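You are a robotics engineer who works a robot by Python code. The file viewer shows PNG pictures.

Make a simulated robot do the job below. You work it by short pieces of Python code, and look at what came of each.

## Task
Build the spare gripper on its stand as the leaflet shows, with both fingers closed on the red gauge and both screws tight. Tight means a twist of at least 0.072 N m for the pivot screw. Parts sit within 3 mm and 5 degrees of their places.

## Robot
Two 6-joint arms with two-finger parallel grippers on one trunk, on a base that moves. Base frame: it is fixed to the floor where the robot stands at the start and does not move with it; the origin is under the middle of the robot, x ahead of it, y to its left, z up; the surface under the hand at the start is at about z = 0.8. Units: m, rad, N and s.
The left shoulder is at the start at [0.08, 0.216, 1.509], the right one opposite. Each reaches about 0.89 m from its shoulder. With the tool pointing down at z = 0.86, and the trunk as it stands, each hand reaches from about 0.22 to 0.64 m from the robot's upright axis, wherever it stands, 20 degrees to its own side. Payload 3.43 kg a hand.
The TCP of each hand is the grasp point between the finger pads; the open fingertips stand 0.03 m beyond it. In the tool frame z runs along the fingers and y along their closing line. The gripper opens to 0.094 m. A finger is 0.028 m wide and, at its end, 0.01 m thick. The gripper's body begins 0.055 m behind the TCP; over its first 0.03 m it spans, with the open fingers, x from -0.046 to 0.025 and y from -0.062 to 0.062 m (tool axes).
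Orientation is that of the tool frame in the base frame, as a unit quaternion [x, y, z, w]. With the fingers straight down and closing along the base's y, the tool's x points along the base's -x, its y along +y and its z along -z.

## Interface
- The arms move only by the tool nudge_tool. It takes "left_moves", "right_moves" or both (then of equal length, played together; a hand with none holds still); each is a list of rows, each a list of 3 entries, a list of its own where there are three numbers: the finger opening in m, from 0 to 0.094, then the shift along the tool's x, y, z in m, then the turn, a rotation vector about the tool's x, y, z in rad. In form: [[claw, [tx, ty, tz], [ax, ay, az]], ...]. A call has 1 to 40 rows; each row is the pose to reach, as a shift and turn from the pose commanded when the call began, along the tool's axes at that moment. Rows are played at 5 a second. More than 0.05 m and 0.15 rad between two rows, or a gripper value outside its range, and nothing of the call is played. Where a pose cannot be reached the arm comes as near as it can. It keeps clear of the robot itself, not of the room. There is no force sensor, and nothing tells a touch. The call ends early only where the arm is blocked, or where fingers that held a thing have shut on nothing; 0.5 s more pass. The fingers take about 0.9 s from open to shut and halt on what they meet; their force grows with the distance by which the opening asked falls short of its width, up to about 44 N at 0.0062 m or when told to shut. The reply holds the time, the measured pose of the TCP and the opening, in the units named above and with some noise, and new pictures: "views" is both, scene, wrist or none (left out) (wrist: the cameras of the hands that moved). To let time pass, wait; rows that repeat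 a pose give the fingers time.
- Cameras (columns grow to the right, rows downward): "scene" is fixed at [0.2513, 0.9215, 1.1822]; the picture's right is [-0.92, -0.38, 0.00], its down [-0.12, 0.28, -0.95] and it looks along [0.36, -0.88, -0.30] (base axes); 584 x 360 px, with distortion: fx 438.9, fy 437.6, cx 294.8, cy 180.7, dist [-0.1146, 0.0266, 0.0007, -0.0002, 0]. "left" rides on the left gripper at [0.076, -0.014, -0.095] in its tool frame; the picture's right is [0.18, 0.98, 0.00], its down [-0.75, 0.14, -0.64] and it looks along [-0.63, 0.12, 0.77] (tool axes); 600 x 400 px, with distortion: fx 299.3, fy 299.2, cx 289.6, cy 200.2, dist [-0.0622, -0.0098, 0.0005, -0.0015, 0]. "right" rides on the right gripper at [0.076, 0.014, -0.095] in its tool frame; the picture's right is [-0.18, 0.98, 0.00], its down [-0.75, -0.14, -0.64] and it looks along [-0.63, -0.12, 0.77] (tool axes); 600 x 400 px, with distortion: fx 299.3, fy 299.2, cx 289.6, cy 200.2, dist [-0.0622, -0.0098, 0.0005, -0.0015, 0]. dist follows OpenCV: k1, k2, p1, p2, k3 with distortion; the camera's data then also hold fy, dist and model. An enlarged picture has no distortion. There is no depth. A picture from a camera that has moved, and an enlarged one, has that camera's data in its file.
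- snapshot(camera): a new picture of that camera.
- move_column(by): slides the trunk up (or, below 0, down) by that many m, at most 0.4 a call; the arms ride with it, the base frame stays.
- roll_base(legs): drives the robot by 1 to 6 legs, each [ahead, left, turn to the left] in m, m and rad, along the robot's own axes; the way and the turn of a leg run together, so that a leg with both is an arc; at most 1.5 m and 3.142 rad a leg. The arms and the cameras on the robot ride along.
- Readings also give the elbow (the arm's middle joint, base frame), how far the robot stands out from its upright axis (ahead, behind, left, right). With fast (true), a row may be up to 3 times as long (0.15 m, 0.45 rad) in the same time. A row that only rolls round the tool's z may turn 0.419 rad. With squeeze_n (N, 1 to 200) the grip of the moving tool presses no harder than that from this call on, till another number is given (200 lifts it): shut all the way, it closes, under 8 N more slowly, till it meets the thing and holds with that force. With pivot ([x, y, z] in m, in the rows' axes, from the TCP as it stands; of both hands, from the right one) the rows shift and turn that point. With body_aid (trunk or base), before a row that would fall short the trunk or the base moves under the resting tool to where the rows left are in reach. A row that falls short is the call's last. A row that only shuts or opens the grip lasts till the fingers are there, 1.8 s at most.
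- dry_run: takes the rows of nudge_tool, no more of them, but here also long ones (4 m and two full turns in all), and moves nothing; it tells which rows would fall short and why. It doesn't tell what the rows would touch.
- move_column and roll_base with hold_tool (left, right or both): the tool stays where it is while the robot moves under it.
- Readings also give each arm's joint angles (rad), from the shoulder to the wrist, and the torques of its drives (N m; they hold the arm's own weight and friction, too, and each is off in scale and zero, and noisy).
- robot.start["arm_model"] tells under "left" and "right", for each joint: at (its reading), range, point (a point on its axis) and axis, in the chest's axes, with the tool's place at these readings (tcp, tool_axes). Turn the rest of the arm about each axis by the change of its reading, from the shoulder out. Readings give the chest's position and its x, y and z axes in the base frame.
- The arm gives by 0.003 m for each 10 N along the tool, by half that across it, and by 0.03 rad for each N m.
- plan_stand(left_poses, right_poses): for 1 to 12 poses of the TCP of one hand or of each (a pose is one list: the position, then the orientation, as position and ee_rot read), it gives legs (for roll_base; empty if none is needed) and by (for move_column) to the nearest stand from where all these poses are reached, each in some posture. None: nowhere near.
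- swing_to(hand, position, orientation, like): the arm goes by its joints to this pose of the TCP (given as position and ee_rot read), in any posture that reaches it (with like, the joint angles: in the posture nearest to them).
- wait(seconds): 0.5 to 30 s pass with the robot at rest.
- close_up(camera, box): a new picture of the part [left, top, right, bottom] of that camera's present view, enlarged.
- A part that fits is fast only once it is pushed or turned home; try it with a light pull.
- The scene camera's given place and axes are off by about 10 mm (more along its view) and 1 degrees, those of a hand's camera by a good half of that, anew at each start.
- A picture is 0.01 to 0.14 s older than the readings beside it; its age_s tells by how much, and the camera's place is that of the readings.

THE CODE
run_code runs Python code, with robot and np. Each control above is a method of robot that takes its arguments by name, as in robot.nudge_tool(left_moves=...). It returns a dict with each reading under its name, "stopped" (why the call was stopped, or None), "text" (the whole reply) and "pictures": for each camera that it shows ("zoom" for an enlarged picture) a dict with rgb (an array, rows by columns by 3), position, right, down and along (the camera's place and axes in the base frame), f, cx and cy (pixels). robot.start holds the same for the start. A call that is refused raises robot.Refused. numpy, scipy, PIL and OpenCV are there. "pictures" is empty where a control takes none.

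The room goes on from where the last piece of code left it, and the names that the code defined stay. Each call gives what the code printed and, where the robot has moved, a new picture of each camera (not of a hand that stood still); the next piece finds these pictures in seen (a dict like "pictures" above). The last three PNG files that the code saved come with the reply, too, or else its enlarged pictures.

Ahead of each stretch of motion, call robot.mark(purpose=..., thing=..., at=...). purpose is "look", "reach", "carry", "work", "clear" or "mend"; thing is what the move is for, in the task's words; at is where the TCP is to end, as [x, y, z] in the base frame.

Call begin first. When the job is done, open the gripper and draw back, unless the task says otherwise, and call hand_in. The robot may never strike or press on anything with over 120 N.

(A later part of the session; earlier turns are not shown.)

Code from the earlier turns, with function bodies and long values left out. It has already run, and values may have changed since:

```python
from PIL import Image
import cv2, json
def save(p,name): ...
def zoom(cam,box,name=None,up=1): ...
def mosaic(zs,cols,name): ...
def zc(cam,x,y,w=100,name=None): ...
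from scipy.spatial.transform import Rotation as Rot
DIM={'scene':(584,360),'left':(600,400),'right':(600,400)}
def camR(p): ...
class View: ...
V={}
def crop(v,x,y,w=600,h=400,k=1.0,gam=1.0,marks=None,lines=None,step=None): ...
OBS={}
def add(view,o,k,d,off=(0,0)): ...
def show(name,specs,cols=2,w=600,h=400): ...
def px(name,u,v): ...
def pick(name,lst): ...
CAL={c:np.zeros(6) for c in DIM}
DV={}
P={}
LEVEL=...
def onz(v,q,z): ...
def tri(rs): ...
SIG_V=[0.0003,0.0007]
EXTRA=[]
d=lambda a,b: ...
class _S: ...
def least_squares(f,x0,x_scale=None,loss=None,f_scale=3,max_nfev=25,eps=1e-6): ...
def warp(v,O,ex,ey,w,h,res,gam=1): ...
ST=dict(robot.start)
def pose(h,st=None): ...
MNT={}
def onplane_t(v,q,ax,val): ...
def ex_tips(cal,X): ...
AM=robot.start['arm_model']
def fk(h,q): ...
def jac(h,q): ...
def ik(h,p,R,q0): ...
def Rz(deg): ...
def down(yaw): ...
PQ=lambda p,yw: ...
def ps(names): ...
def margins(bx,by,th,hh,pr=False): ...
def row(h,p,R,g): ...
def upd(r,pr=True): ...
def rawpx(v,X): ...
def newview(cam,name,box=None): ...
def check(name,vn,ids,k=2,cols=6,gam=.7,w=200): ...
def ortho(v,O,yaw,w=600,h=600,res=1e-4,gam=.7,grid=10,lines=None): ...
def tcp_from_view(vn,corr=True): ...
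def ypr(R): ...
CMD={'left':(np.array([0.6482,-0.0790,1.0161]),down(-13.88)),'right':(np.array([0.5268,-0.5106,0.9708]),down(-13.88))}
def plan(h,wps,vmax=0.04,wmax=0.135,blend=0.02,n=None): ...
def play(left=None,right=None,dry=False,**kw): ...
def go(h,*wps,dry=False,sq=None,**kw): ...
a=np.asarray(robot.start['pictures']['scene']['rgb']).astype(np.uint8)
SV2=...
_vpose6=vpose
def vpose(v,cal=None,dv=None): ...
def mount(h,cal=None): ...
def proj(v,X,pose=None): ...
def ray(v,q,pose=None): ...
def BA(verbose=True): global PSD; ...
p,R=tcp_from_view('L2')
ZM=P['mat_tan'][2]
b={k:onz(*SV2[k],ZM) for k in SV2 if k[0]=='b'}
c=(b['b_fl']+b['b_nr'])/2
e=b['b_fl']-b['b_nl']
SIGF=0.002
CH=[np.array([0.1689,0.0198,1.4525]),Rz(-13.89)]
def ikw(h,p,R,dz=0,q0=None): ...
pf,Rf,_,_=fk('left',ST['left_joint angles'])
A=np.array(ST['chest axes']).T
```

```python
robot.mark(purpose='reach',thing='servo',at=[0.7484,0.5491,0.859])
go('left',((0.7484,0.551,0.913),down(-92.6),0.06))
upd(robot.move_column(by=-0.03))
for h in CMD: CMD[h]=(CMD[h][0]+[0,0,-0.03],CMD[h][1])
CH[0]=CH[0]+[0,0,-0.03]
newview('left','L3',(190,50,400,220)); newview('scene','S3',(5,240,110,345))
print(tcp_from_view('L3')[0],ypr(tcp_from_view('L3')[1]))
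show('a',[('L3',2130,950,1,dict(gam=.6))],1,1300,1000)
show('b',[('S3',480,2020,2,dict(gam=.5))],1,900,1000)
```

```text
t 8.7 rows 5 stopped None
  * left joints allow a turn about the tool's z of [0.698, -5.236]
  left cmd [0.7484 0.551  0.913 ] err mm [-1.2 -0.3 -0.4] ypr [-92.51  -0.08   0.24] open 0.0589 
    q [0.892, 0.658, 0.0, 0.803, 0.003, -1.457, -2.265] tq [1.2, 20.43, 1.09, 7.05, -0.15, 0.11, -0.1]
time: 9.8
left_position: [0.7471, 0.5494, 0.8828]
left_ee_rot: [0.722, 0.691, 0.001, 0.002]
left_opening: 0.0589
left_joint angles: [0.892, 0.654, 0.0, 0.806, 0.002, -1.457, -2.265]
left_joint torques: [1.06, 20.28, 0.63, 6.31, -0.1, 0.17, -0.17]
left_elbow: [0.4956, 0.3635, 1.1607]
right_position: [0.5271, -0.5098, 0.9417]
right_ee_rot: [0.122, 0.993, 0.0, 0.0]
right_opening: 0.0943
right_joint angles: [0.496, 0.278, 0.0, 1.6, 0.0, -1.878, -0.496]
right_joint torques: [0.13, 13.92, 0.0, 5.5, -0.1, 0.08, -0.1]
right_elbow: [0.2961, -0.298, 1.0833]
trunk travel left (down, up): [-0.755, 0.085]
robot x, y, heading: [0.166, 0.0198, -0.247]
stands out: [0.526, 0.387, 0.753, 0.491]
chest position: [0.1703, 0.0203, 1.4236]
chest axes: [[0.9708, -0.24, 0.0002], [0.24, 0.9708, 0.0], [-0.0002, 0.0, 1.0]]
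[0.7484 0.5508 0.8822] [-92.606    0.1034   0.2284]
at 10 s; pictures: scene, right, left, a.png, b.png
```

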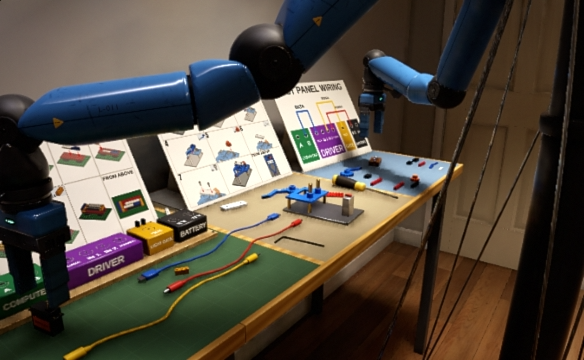

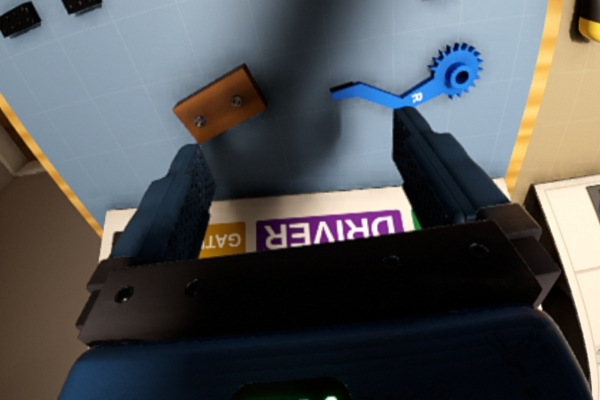

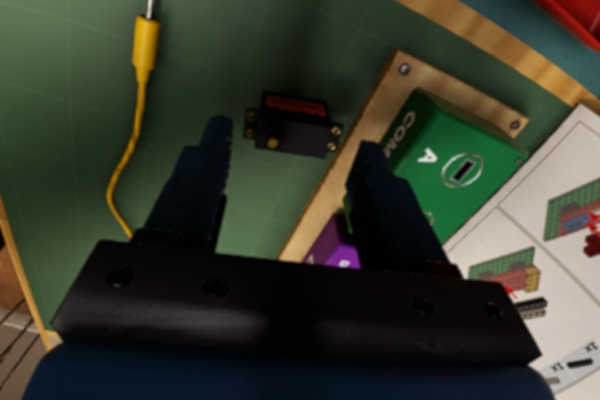

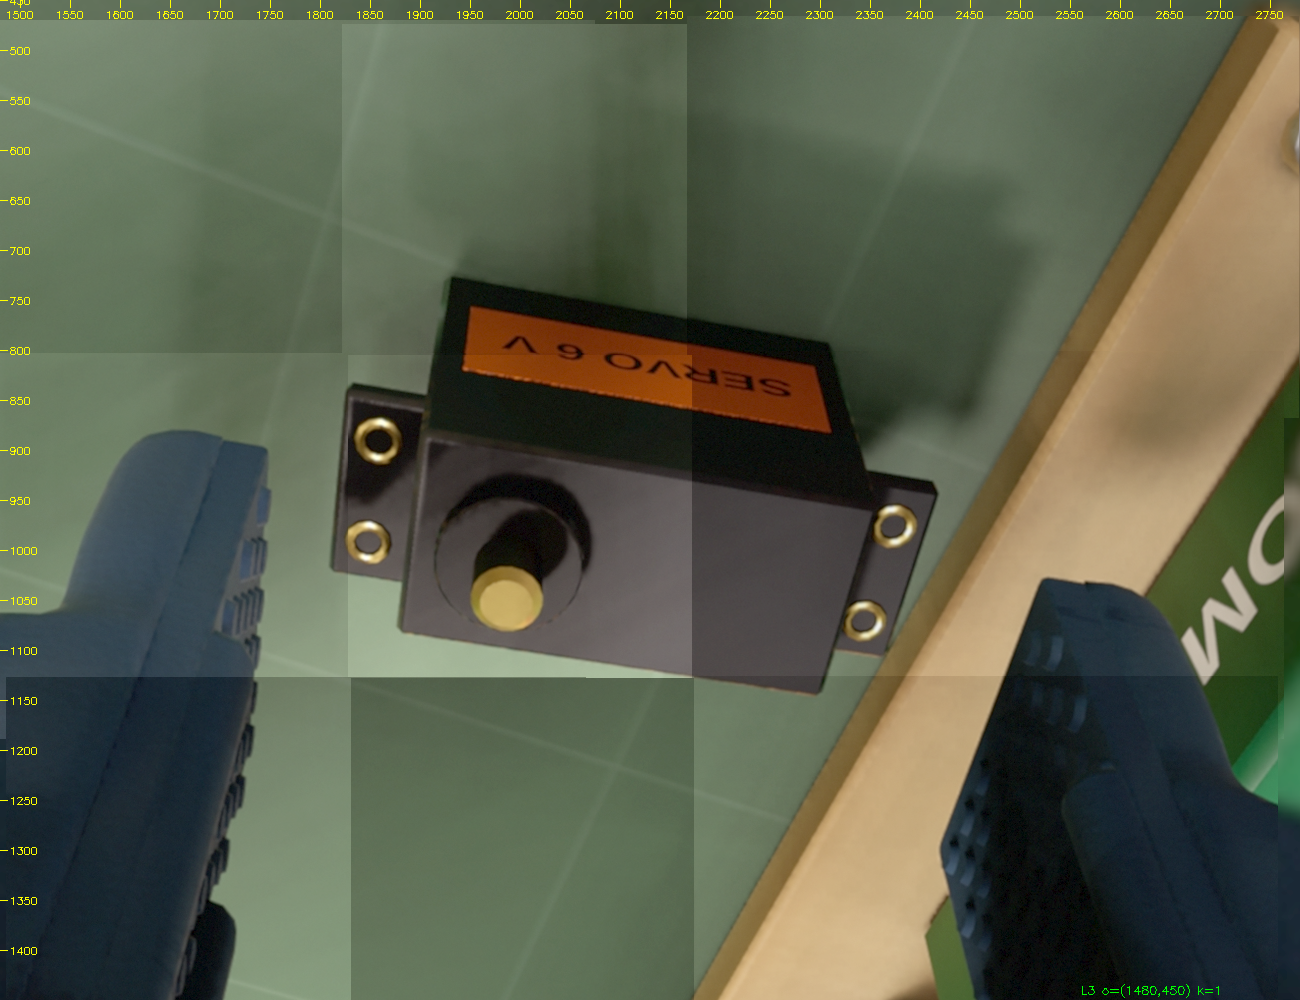

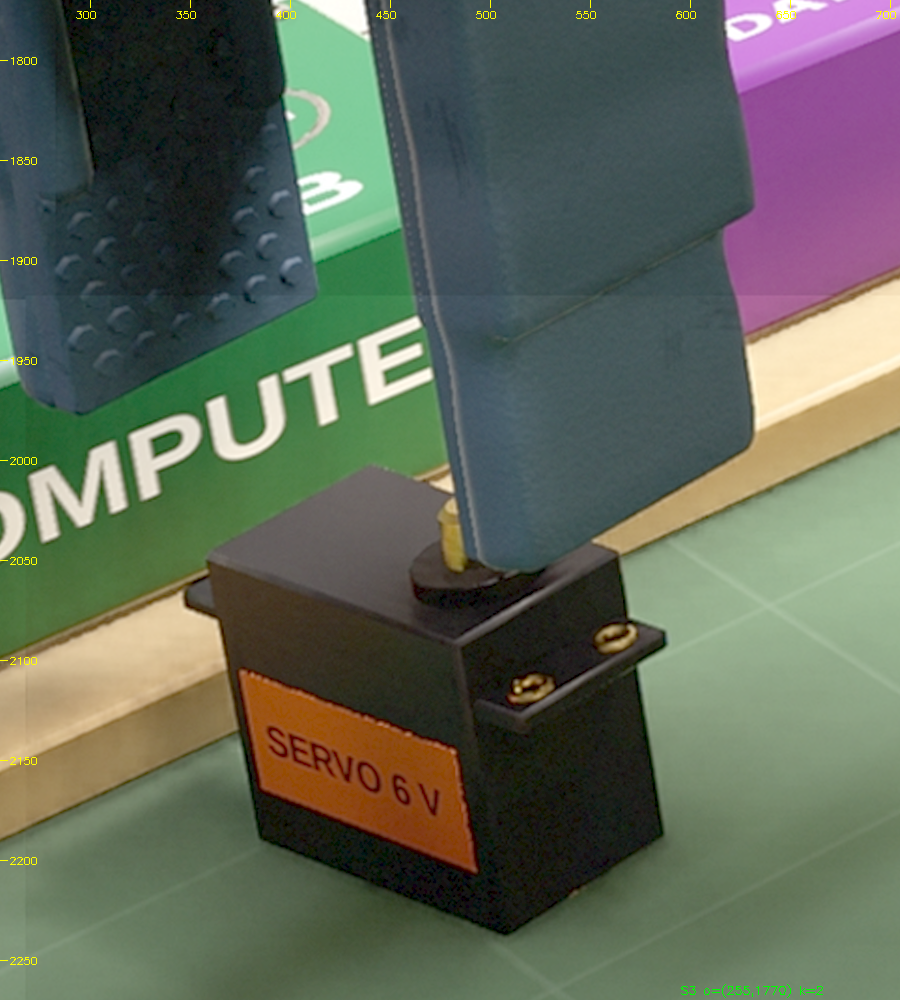

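```python
pick('a',[('s_e_nl',378.5,440.5),('s_e_nr',368.5,541.5),('s_e_fl',894,526),('s_e_fr',863.5,620.5),('s_shaft',506,600),('s_lb_n',470,306),('s_lb_f',815,366),('s_lt_n',462,371),('s_lt_f',831,432),('s_b_nl',450,277),('s_b_fl',830,343),('s_t_nr',400,631),('s_t_fr',820,694)])
pick('b',[('s_e_nl',530.5,687),('s_e_nr',615,638),('s_lb_n',477,873),('s_lb_f',261,790),('s_lt_n',456,749),('s_lt_f',239,669),('s_b_nl',507,936),('s_b_fl',260,838),('s_t_nr',619,552),('s_t_fr',374,463)])
OBS[('S2','s_shaft')]=SV2['shaft'][1]
LEVEL+= [['s_e_nl','s_e_nr','s_e_fl','s_e_fr','sv_e1'],['s_lb_n','s_lb_f'],['s_lt_n','s_lt_f'],['s_b_nl','s_b_fl'],['s_t_nr','s_t_fr'],['s_shaft','sv_shaft']]
BA(['postL','mat_tan'])
E=[P[k] for k in ['s_e_nl','s_e_nr','s_e_fl','s_e_fr']]; c=np.mean(E,0); e=E[2]+E[3]-E[0]-E[1]; ysv=np.degrees(np.arctan2(e[1],e[0])); c[2]=P['mat_tan'][2]; print(c,ysv)
SVP={k:Rz(-ysv)@(P[k]-c) for k in P if k.startswith('s_')}
for k in SVP: print(k,(SVP[k]*1e3).round(2))
p,R=tcp_from_view('L3'); print(p,ypr(R)); csv=c
```

```text
scene mm/mrad [  8.13   3.18  28.98  17.32  25.73 -10.07  -1.23] sd [1.06 1.33 1.68 1.24 1.02 1.25 1.73]
left mm/mrad [-2.61  1.44 -0.33  0.8   3.6   8.18  0.64] sd [0.26 0.33 0.67 1.9  1.41 1.02 1.48]
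right mm/mrad [-4.69  5.19 -5.02  7.73  3.18  5.25 -0.32] sd [0.28 0.41 0.71 2.46 1.54 1.04 1.78]
L0 31 rms 0.61 dv [-0.13  0.17  0.82  0.23  0.06  0.36] []
L1 18 rms 0.38 dv [-0.08 -0.42  0.08 -0.31  0.29  0.04] []
L2 3 rms 0.37 dv [-0.18  0.5   0.9  -0.26 -0.07  0.06] []
L3 13 rms 0.31 dv [ 0.12 -0.36 -0.23 -0.13 -0.09 -0.37] []
R0 22 rms 0.61 dv [ 0.08 -0.57 -0.08  0.15  0.53 -0.19] []
R1 10 rms 0.38 dv [ 0.14  0.58 -0.15  0.29 -0.37 -0.23] []
S0 40 rms 0.53 dv [ 0.  0. -0.  0.  0.  0.] []
S1 2 rms 0.46 dv [-0. -0.  0. -0. -0. -0.] []
S2 1 rms 2.87 dv [-0.  0. -0.  0.  0.  0.] [('s_shaft', np.float64(2.9))]
S3 10 rms 0.67 dv [ 0. -0.  0. -0. -0. -0.] []
postL [ 0.5696 -0.0326  0.8716] [0.5 0.5 0.6]
mat_tan [0.4582 0.1962 0.7979] [0.5 0.6 0.7]
[0.7492 0.5496 0.7979] -2.6986122354069146
s_e_nl [-23.72   5.    29.14]
s_e_nr [-23.66  -5.    29.1 ]
s_e_fl [23.74  5.01 29.14]
s_e_fr [23.64 -5.01 29.14]
s_shaft [-11.06  -0.25  44.61]
s_lb_n [-17.25  10.02   7.05]
s_lb_f [17.21 10.12  7.02]
s_lt_n [-17.23   9.86  22.5 ]
s_lt_f [17.13 10.08 22.46]
s_b_nl [-19.61   9.72  -0.39]
s_b_fl [19.6   9.93 -0.35]
s_t_nr [-19.67  -9.89  35.76]
s_t_fr [19.91 -9.83 35.76]
[0.7485 0.5504 0.882 ] [-92.6273   0.0961   0.2341]
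at 10 s; pictures: none, as the robot has not moved
```

```python
OBS.pop(('S2','s_shaft'))
robot.mark(purpose='reach',thing='servo',at=[0.7492,0.5496,0.858])
pl=plan('left',[((0.7491,0.5502,0.8587),down(-92.68),0.047)],n=4)
pl.append((pl[-1][0],pl[-1][1],0.0))
play(left=pl,squeeze_n=40)
newview('left','L4',(215,80,380,220)); newview('scene','S4',(20,280,100,345))
print(tcp_from_view('L4')[0],ypr(tcp_from_view('L4')[1]))
show('a',[('L4',2130,1050,1.2,dict(gam=.6)),('S4',480,2070,2,dict(gam=.5))],2,850,800)
```

```text
t 11.3 rows 5 stopped None
  * left joints allow a turn about the tool's z of [0.698, -5.236]
  left cmd [0.7491 0.5502 0.8587] err mm [-0.4 -1.5  0.6] ypr [-92.51   0.08   0.08] open 0.0388 
    q [0.888, 0.693, 0.0, 0.663, 0.0, -1.353, -2.262] tq [0.92, 19.24, 0.66, 5.13, -0.07, 0.18, -0.1]
[0.7485 0.5487 0.8589] [-92.695    0.068   -0.0386]
at 11 s; pictures: scene, left, a.png
```

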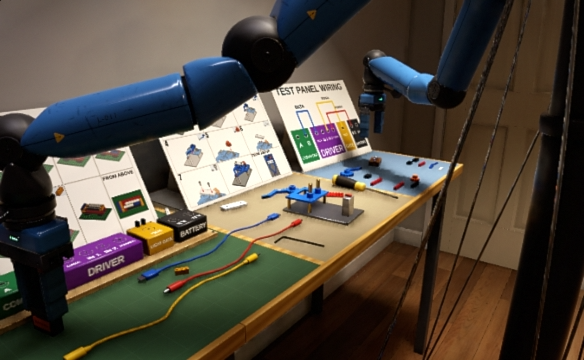

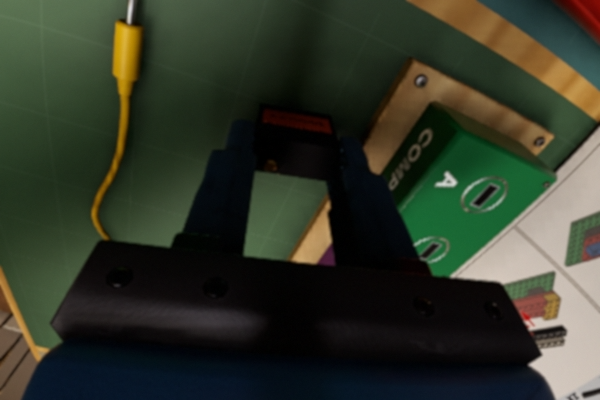

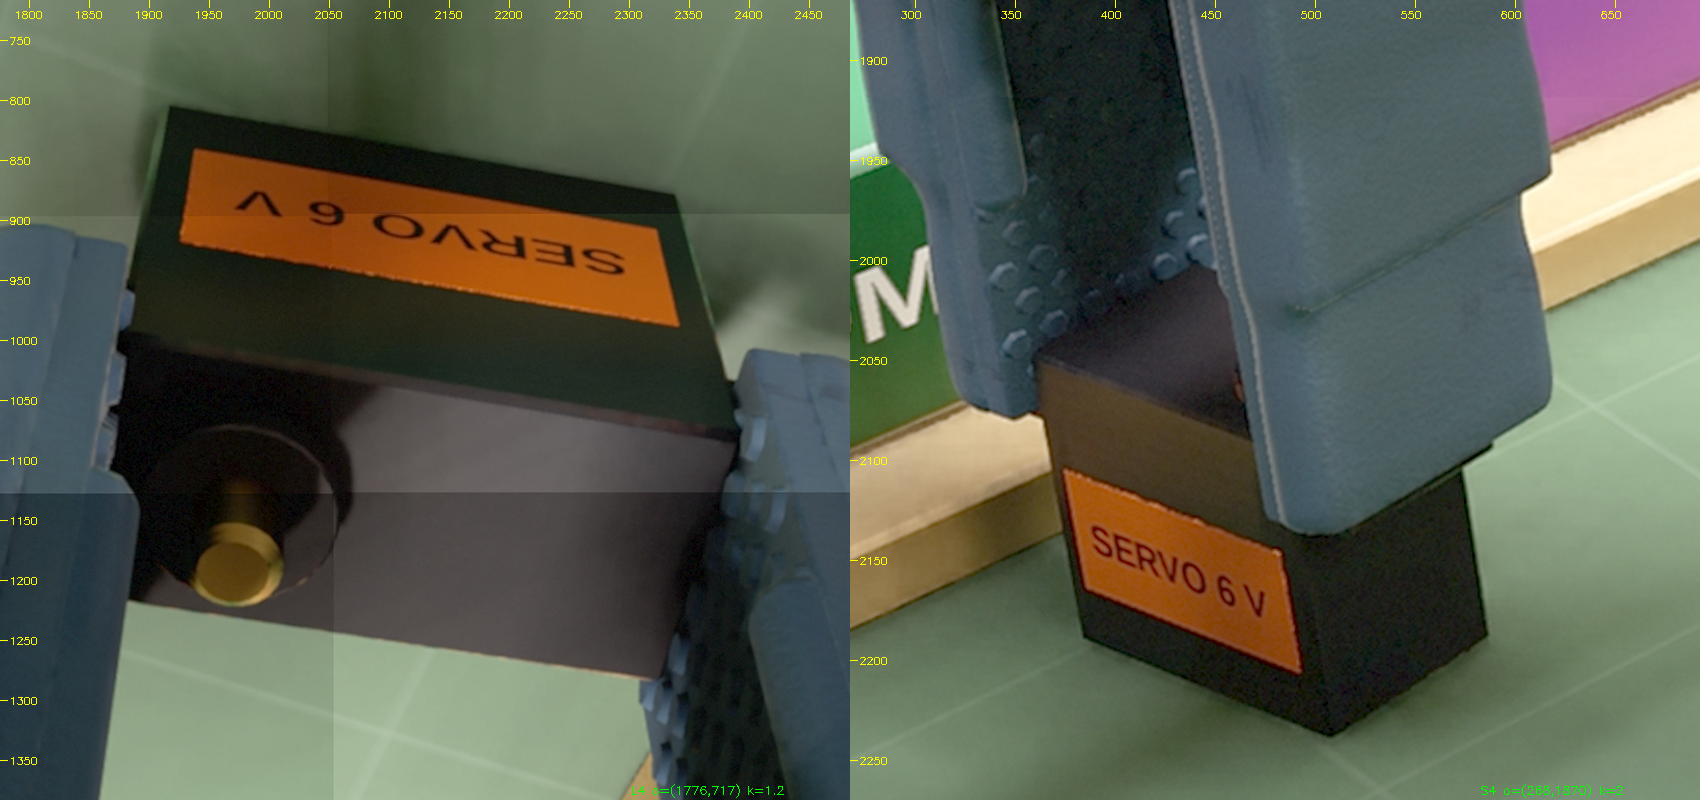

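```python
def fitpose(model,obs,p0,R0,poses=None,prior=None,pr=True):
    """obs: list (view,id,uv); pose of the model in the world (or in the tool, with poses={view:mount})"""
    def f(x):
        R=Rot.from_rotvec(x[3:]).as_matrix()@R0; p=p0+x[:3]
        r=[(proj(v,p+R@model[k],(poses or {}).get(v))-q)/0.8 for v,k,q in obs]
        if prior is not None: r.append(x/np.asarray(prior))
        return np.concatenate(r)
    s=least_squares(f,np.zeros(6)); sd=np.sqrt(np.diag(np.linalg.pinv(s.jac.T@s.jac)))
    if pr: print('fit res px',(np.linalg.norm(s.fun[:2*len(obs)].reshape(-1,2),axis=1)*.8).round(1),'sd',(sd*1e3).round(2))
    return p0+s.x[:3],Rot.from_rotvec(s.x[3:]).as_matrix()@R0
def ob(name,lst): return [(px(name,u,v)[0],k,px(name,u,v)[1]) for k,u,v in lst]
eul=lambda R:Rot.from_matrix(R).as_euler('ZYX',degrees=True)
oL4=ob('a',[('s_lb_n',194,149),('s_lb_f',657,229),('s_lt_n',180,241),('s_lt_f',680,327),('s_b_nl',170,106),('s_b_fl',676,195),('s_shaft',236,571)])
oS4=ob('a',[('s_lb_n',1302,674),('s_lb_f',1086,590),('s_lt_n',1281,550),('s_lt_f',1063,469),('s_b_nl',1331,738),('s_b_fl',1083,637)])
ps_,Rs_=fitpose(SVP,oS4,csv,Rz(ysv),prior=[1,1,1e-5,1e-4,1e-4,1]); print(ps_,eul(Rs_))
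ps2,Rs2=fitpose(SVP,oL4,csv,Rz(ysv)); print(ps2,eul(Rs2))
p,R=tcp_from_view('L4'); HELD=(R.T@(ps2-p),R.T@Rs2); print('in hand',HELD[0]*1e3)
e=(P['pl_fl']-P['pl_fr'])+(P['pl_nl']-P['pl_nr']); YS=np.degrees(np.arctan2(e[1],e[0]))-90; print(YS)
wc=(P['win_nl']+P['win_fr'])/2; print(wc)
def tcp_for(held,p,R):
    Rt=R@held[1].T; return p-Rt@held[0],Rt
pt,Rt=tcp_for(HELD,wc+[0,0,0.008],Rz(YS+90)); print(pt,ypr(Rt))
robot.mark(purpose='carry',thing='servo',at=[float(wc[0]),float(wc[1]),0.871])
go('left',((0.742,0.545,0.915),down(-92)),((0.66,0.25,0.95),down(-52)),(np.r_[pt[0]+0.006,pt[1]+0.015,0.945],down(YS)),(pt,down(YS)),blend=0.035,vmax=0.042)
```

```text
fit res px [0.2 0.2 0.3 0.4 0.9 1.5] sd [0.13 0.09 0.01 0.1  0.1  3.61]
[0.7492 0.5497 0.7979] [-2.759  -0.0001 -0.0001]
fit res px [1.1 0.3 2.9 0.4 1.6 0.6 1.8] sd [0.05 0.09 0.24 2.46 1.74 1.91]
[0.7488 0.5493 0.7983] [-3.047  -0.1226  0.1197]
in hand [ 0.504   0.3395 60.5533]
-8.896458854047225
[ 0.5967 -0.0664  0.8364]
[ 0.5971 -0.0667  0.9049] [-8.5446 -0.0509 -0.162 ]
t 15.8 rows 20 stopped None
  * left joints allow a turn about the tool's z of [3.491, -2.269]
  left cmd [ 0.5971 -0.0667  0.9049] err mm [-2.4 -2.4 -0.5] ypr [-9.18 -0.34  0.03] open 0.0387 
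    q [-0.515, 0.145, 0.0, 1.663, -0.002, -1.803, 0.597] tq [1.2, 12.19, 0.63, 7.21, 0.02, 0.13, -0.2]
at 16 s; pictures: scene, left
```

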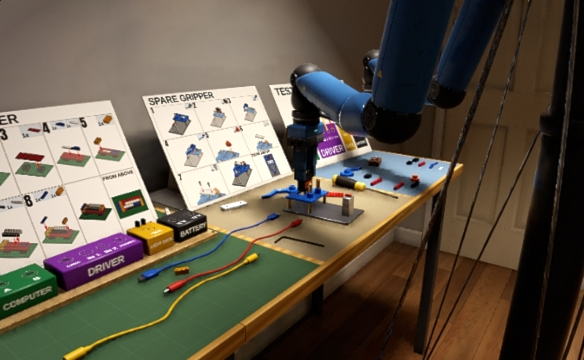

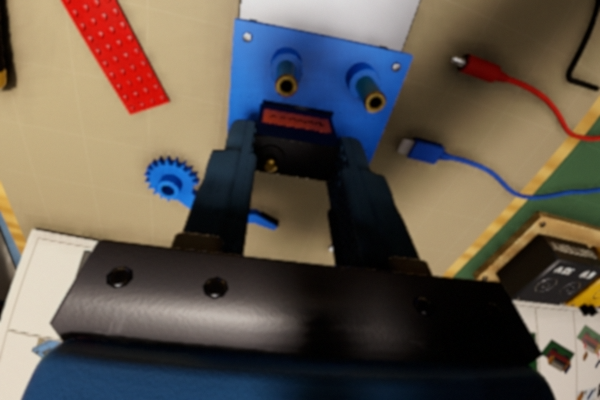

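```python
newview('left','L5',(120,10,420,240)); newview('scene','S5',(265,165,355,225))
print(tcp_from_view('L5')[0],ypr(tcp_from_view('L5')[1]))
show('a',[('L5',2300,770,1.2,dict(gam=.7))],1,1500,1250)
show('b',[('S5',2110,1290,4,dict(gam=.6))],1,1200,900)
check('c','L5',['pl_nl','pl_nr','postL','postR','Lhub','red_fr','red_fl','Ltip_o'],k=2,cols=4,w=300)
```

```text
[ 0.5956 -0.0697  0.9036] [-9.1767 -0.2062 -0.1208]
at 16 s; pictures: a.png, b.png, c.png
```

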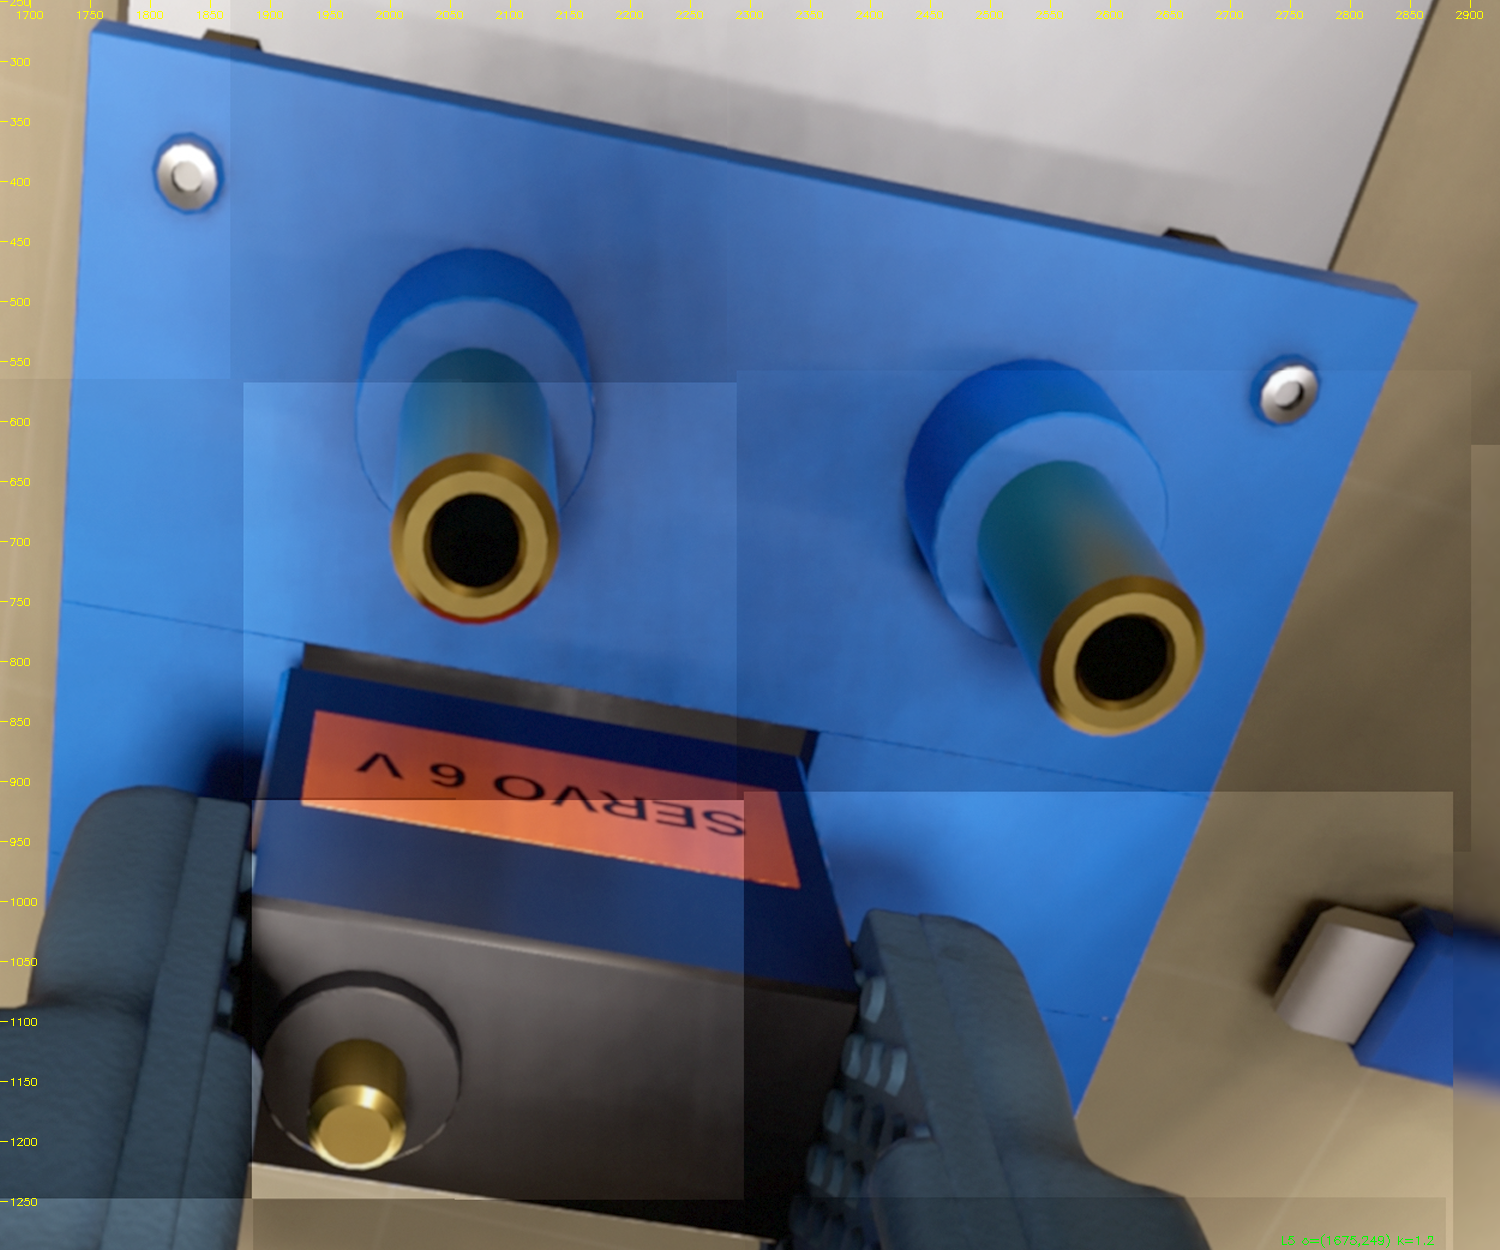

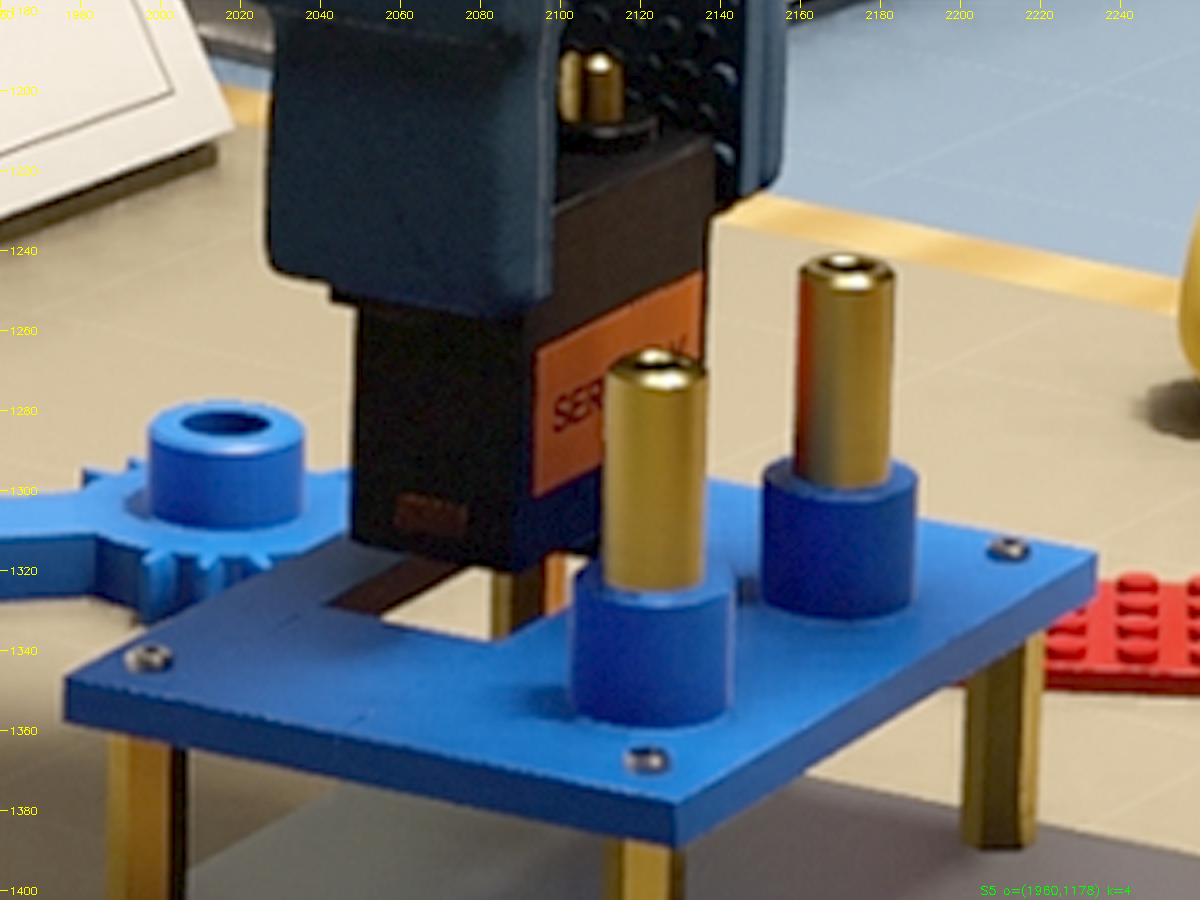

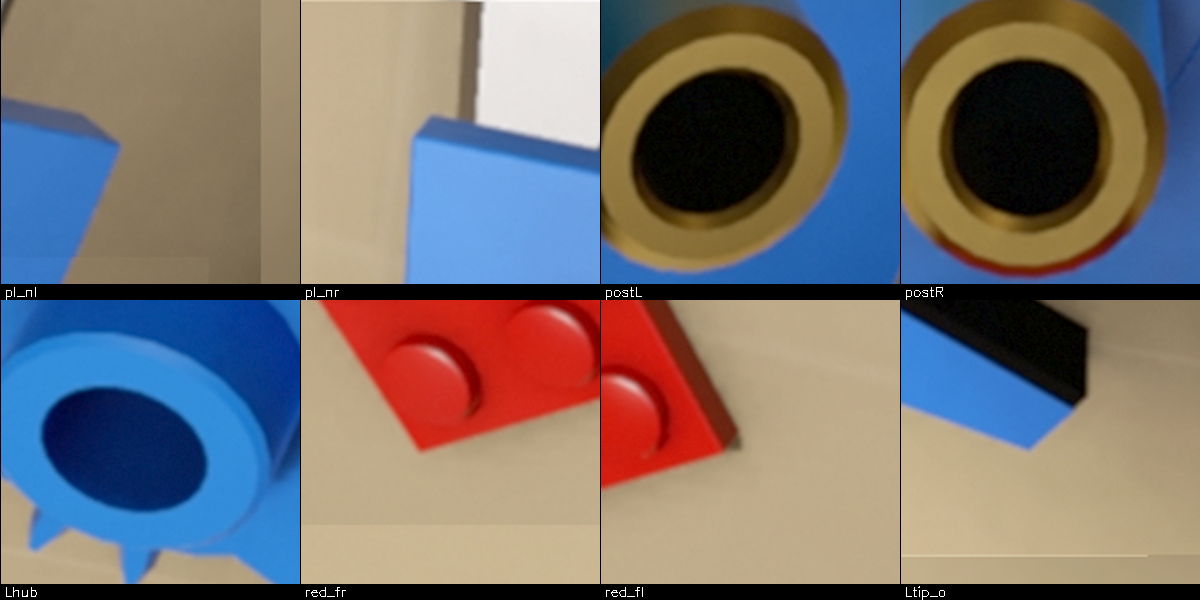

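```python
pick('c',[('pl_nl',120,146),('pl_nr',413,137),('postL',716.5,148),('postR',1027,143.5),('Lhub',124.5,449),('red_fr',420,451),('red_fl',722,450),('Ltip_o',1029,450)])
pick('a',[('win_nr',305,643),('win_nl',819,732)])
oL=ob('a',[('s_lb_n',316,710),('s_lb_f',777,791),('s_lt_n',301,804),('s_lt_f',800,888),('s_b_nl',290,668),('s_b_fl',797,757),('s_shaft',356,1133.5)])
oS=ob('b',[('s_lb_f',532,498),('s_lt_f',536,348),('s_lt_n',703,268)])
BA(['postL','postR','mat_tan','win_nr','win_nl','win_fr','win_fl'])
def standframe():
    e=(P['pl_fl']-P['pl_fr'])+2*(P['pl_nl']-P['pl_nr']); y=np.degrees(np.arctan2(e[1],e[0]))-90
    o=(P['postL']+P['postR'])/2; o[2]=P['pl_nl'][2]; return o,y
SO,YS=standframe(); print(SO,YS)
for k in P:
    if k[:2] in('pl','wi','po','bl'): print(k,(Rz(-YS)@(P[k]-SO)*1e3).round(2))
wc=np.mean([P[k] for k in ['win_nr','win_nl','win_fr','win_fl']],0)
for o in (oL,oL+oS):
    a,Ra=fitpose(SVP,o,wc+[0,0,.008],Rz(YS+90)); print((Rz(-YS)@(a-wc)*1e3),eul(Rz(-YS-90)@Ra))
print(tcp_from_view('L5')[0],ypr(tcp_from_view('L5')[1]))
```

```text
scene mm/mrad [  8.15   2.82  28.97  17.11  25.74 -10.08  -1.22] sd [1.07 1.29 1.68 1.2  1.02 1.22 1.72]
left mm/mrad [-2.7   1.28 -0.17 -0.17  4.12  8.41  0.31] sd [0.25 0.31 0.64 1.77 1.35 0.97 1.43]
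right mm/mrad [-4.65  5.14 -4.95  7.52  2.92  5.46 -0.17] sd [0.28 0.4  0.7  2.38 1.53 1.04 1.77]
L0 31 rms 0.66 dv [-0.17 -0.21  0.75 -0.15  0.16  0.3 ] []
L1 18 rms 0.36 dv [-0.16 -0.75  0.05 -0.49  0.22 -0.17] []
L2 3 rms 0.36 dv [-0.02  0.4   1.07 -0.29 -0.16  0.04] []
L3 13 rms 0.22 dv [-0.1  -0.3  -0.24 -0.31 -0.03 -0.33] []
L5 10 rms 0.31 dv [ 0.22  0.98 -0.22  0.65  0.08  0.2 ] []
R0 22 rms 0.62 dv [ 0.08 -0.67 -0.04  0.14  0.56 -0.24] []
R1 10 rms 0.38 dv [ 0.1   0.49 -0.09  0.28 -0.41 -0.3 ] []
S0 40 rms 0.54 dv [ 0.  0. -0.  0.  0.  0.] []
S1 2 rms 0.45 dv [-0. -0.  0. -0. -0. -0.] []
S3 10 rms 0.56 dv [0. 0. 0. 0. 0. 0.] []
postL [ 0.5696 -0.033   0.8717] [0.4 0.4 0.6]
postR [ 0.5633 -0.0725  0.8717] [0.4 0.4 0.6]
mat_tan [0.4583 0.1957 0.7979] [0.5 0.5 0.6]
win_nr [ 0.5833 -0.0853  0.8364] [0.4 0.4 0.6]
win_nl [ 0.5898 -0.0449  0.8364] [0.4 0.4 0.6]
win_fr [ 0.6038 -0.0887  0.8364] [0.4 0.4 0.6]
win_fl [ 0.6102 -0.0481  0.8364] [0.4 0.4 0.6]
[ 0.5665 -0.0527  0.8364] -8.984750875030358
pl_nr [-15.86 -48.09   0.02]
pl_nl [-15.8   44.01   0.  ]
pl_fl [52.98 43.92 -0.03]
win_nl [21.77 11.35 -0.  ]
win_fl [42.49 11.37  0.01]
postL [ 0.03 20.01 35.27]
pl_fr [ 53.1  -48.15   0.01]
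win_fr [ 42.49 -29.66   0.01]
postR [ -0.03 -20.01  35.28]
blk_nl [-97.25  13.42  12.91]
blk_fl [-80.66  13.5   12.87]
blk_nr [-97.25 -13.42  12.91]
blk_fr [-80.62 -13.3   12.9 ]
win_nr [ 21.74 -29.52   0.  ]
fit res px [0.7 0.8 2.3 1.2 0.9 0.5 2. ] sd [0.1  0.05 0.24 1.79 2.43 1.92]
[-0.7623 -1.7439  6.1847] [-0.4779 -0.1646 -0.0738]
fit res px [1.4 1.2 2.  1.7 1.5 0.7 1.7 0.6 1.1 1. ] sd [0.07 0.04 0.15 1.72 2.2  1.88]
[-0.9421 -1.8078  6.68  ] [-0.5182 -0.1253 -0.2332]
[ 0.5958 -0.0686  0.9034] [-9.1655 -0.1956 -0.0847]
at 16 s; pictures: none, as the robot has not moved
```

```python
RS=Rz(YS)
def adj(h,dmm,ddeg=(0,0,0),zoff=0.03,base=None):
    """shift (mm, stand axes) and turn (deg, stand axes) about a point zoff beyond the TCP"""
    p,R=base or CMD[h]; Q=Rot.from_rotvec(RS@np.radians(ddeg)).as_matrix(); c=p+R[:,2]*zoff
    return c+Q@(p-c)+RS@np.array(dmm)*1e-3, Q@R
go('left',adj('left',(0.9,1.8,-4.4),(0,0.2,0.4),0.061),n=3)
def quick(cam,name,pts,w=None):
    v=newview(cam,name)
    for X in pts:
        q=proj(v,X)
        if not any(a+50<q[0]<c-50 and b+50<q[1]<d_-50 for a,b,c,d_ in v.tiles): v.tile(*rawpx(v,X),w)
    return v
def track(v0,v1,X,q0,X1=None,r=22,s=40,sub=True):
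    """find in view v1 the patch round q0 of view v0 (same looks), near the projection of X1"""
    a=V[v0]; b=V[v1]; q1=proj(b,X if X1 is None else X1)+(q0-proj(a,X))
    def g(im,q,n):
        p=cv2.getRectSubPix(im,(2*n+1,2*n+1),(float(q[0]),float(q[1])),patchType=cv2.CV_32F); return cv2.GaussianBlur(np.sqrt(p+4),(0,0),0.8)
    m=cv2.matchTemplate(g(b.img,q1,r+s),g(a.img,q0,r),cv2.TM_CCOEFF_NORMED); _,mx,_,(x,y)=cv2.minMaxLoc(m); dx=dy=0
    if 0<x<2*s and 0<y<2*s:
        G=np.array([m[y,x+1]-m[y,x-1],m[y+1,x]-m[y-1,x]])/2; c=(m[y+1,x+1]+m[y-1,x-1]-m[y+1,x-1]-m[y-1,x+1])/4
        dx,dy=np.clip(-np.linalg.solve([[m[y,x+1]+m[y,x-1]-2*mx,c],[c,m[y+1,x]+m[y-1,x]-2*mx]],G),-1,1)
    return q1+[x-s+dx,y-s+dy],mx
def locate(vn,obs,pr=True):
    """refine a view's pose from landmarks"""
    X=np.array([P[k] for k,q in obs]); Q=np.array([q for k,q in obs])
    f=lambda x:np.r_[((proj(vn,X,vpose(vn,None,x))-Q)/0.6).ravel(),x[:3]/0.002,x[3:]/0.0015]
    s=least_squares(f,np.zeros(6)); DV[vn]=s.x
    if pr: print(vn,'dv',(s.x*1e3).round(2),'res',(np.linalg.norm(s.fun[:-6].reshape(-1,2),axis=1)*.6).round(1),'tcp',tcp_from_view(vn)[0],ypr(tcp_from_view(vn)[1]).round(2))
def relocate(v0,v1,ids):
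    o=[]
    for k in ids:
        q,m=track(v0,v1,P[k],OBS[(v0,k)],r=40 if k[:4]!='post' else 60)
        if m>0.8: o.append((k,q))
        else: print('lost',k,round(m,2))
    locate(v1,o)
p,R=tcp_from_view('L5'); HELD=(R.T@(a-p),R.T@Ra)
LM=['pl_nl','pl_nr','postL','postR']
quick('left','L6',[P[k] for k in LM+['win_nl','win_nr']]); quick('scene','S6',[wc])
relocate('L5','L6',LM)
def heldpose(vn):
    p,R=tcp_from_view(vn); return p+R@HELD[0],R@HELD[1]
a,Ra=heldpose('L6'); print((RS.T@(a-wc)*1e3),eul(Rz(-YS-90)@Ra))
rect=lambda hx,hy,z:np.array([[hx,hy,z],[-hx,hy,z],[-hx,-hy,z],[hx,-hy,z],[hx,hy,z]])
Lb=a+rect(.0199,.00995,-.0003)@Ra.T
show('a',[('L6',2130,880,1.6,dict(gam=.7,marks=proj('L6',Lb))),('S6',2090,1310,6,dict(gam=.6,marks=proj('S6',Lb)))],2,850,600)
```

```text
t 16.7 rows 3 stopped None
  * left joints allow a turn about the tool's z of [3.491, -2.269]
  left cmd [ 0.5985 -0.0651  0.9005] err mm [ 0.3 -0.3 -2. ] ypr [-8.72  0.33 -0.25] open 0.0387 
    q [-0.501, 0.147, 0.0, 1.646, 0.007, -1.792, 0.593] tq [1.78, 12.46, 0.82, 6.72, -0.08, 0.17, -0.14]
L6 dv [-1.76  0.23  0.32 -3.47 -1.32 -0.9 ] res [0.8 1.8 1.1 2.3] tcp [ 0.5978 -0.0659  0.899 ] [-8.72  0.17 -0.53]
[0.2253 0.7135 2.2338] [-0.0672  0.3248  0.1268]
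at 17 s; pictures: scene, left, a.png
```

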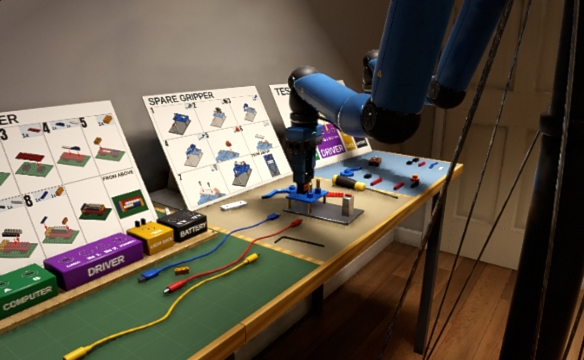

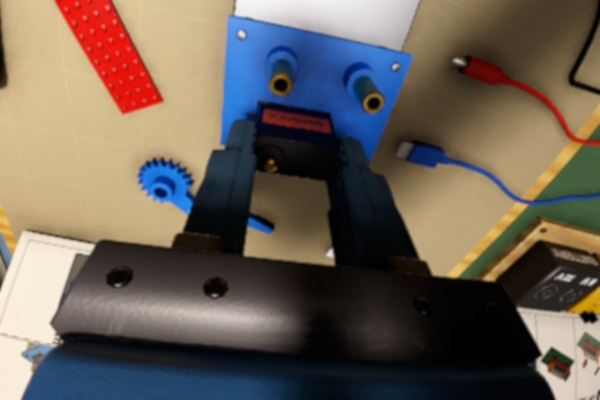

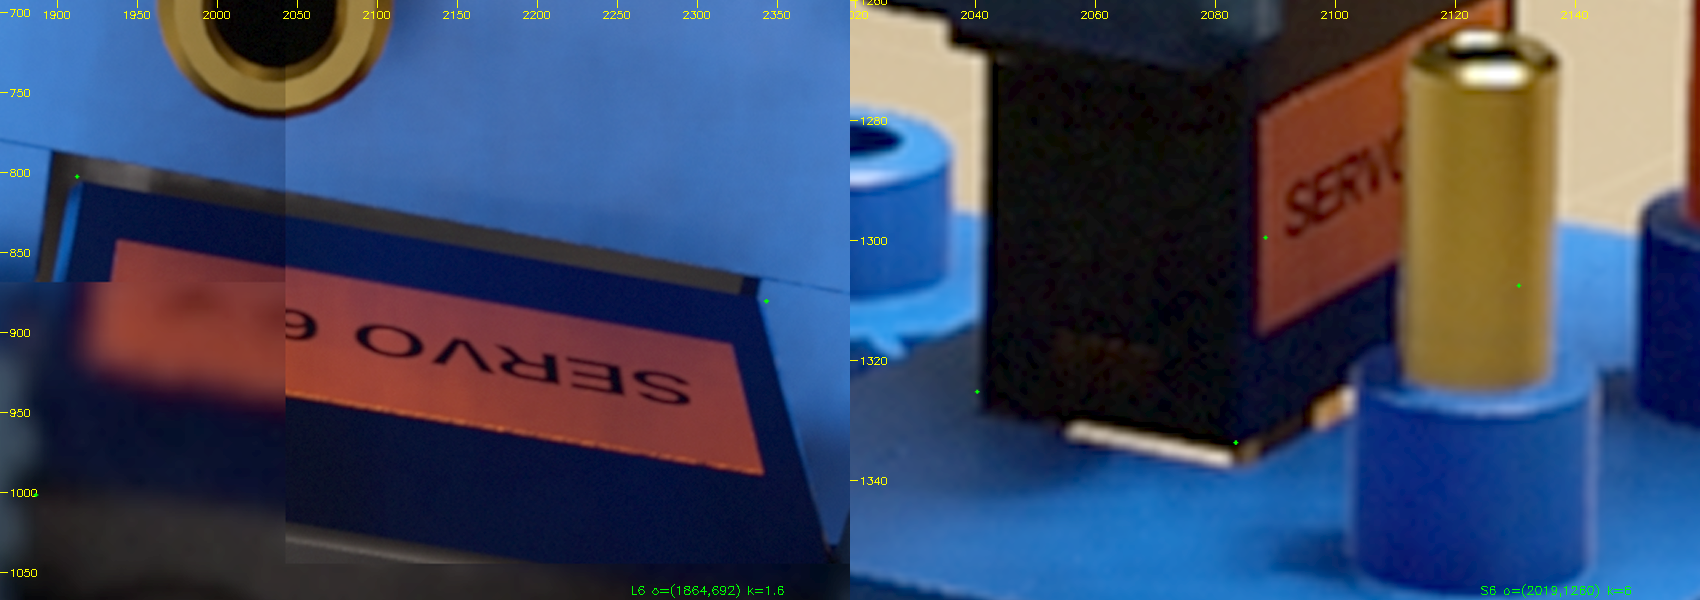

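```python
go('left',adj('left',(-0.3,-0.75,-0.6)),n=1)
LM=['pl_nl','pl_nr','postL','postR']
quick('left','L7',[P[k] for k in LM+['win_nl','win_nr','red_fr','Lhub']]); quick('scene','S7',[wc])
relocate('L5','L7',LM+['red_fr','Lhub'])
a,Ra=heldpose('L7'); print((RS.T@(a-wc)*1e3),eul(Rz(-YS-90)@Ra))
Lb=a+rect(.0199,.00995,-.0003)@Ra.T
show('a',[('L7',2130,880,1.6,dict(gam=.7,marks=proj('L7',Lb))),('S7',2090,1310,6,dict(gam=.6,marks=proj('S7',Lb)))],2,850,600)
```

```text
t 16.9 rows 1 stopped None
  * left joints allow a turn about the tool's z of [3.491, -2.269]
  left cmd [ 0.5981 -0.0658  0.8999] err mm [ 0.6  0.4 -1.3] ypr [-8.72  0.21 -0.25] open 0.0387 
    q [-0.501, 0.147, 0.0, 1.646, 0.007, -1.792, 0.593] tq [0.93, 12.46, 1.02, 7.37, -0.07, -0.01, -0.14]
L7 dv [-0.82 -0.39 -0.24  1.15  2.16  1.14] res [2.1 4.8 0.7 3.  1.6 0.7] tcp [ 0.5984 -0.0659  0.8982] [-8.59  0.37 -0.3 ]
[0.5525 1.0275 1.4541] [0.0571 0.0891 0.3352]
at 17 s; pictures: scene, a.png
```

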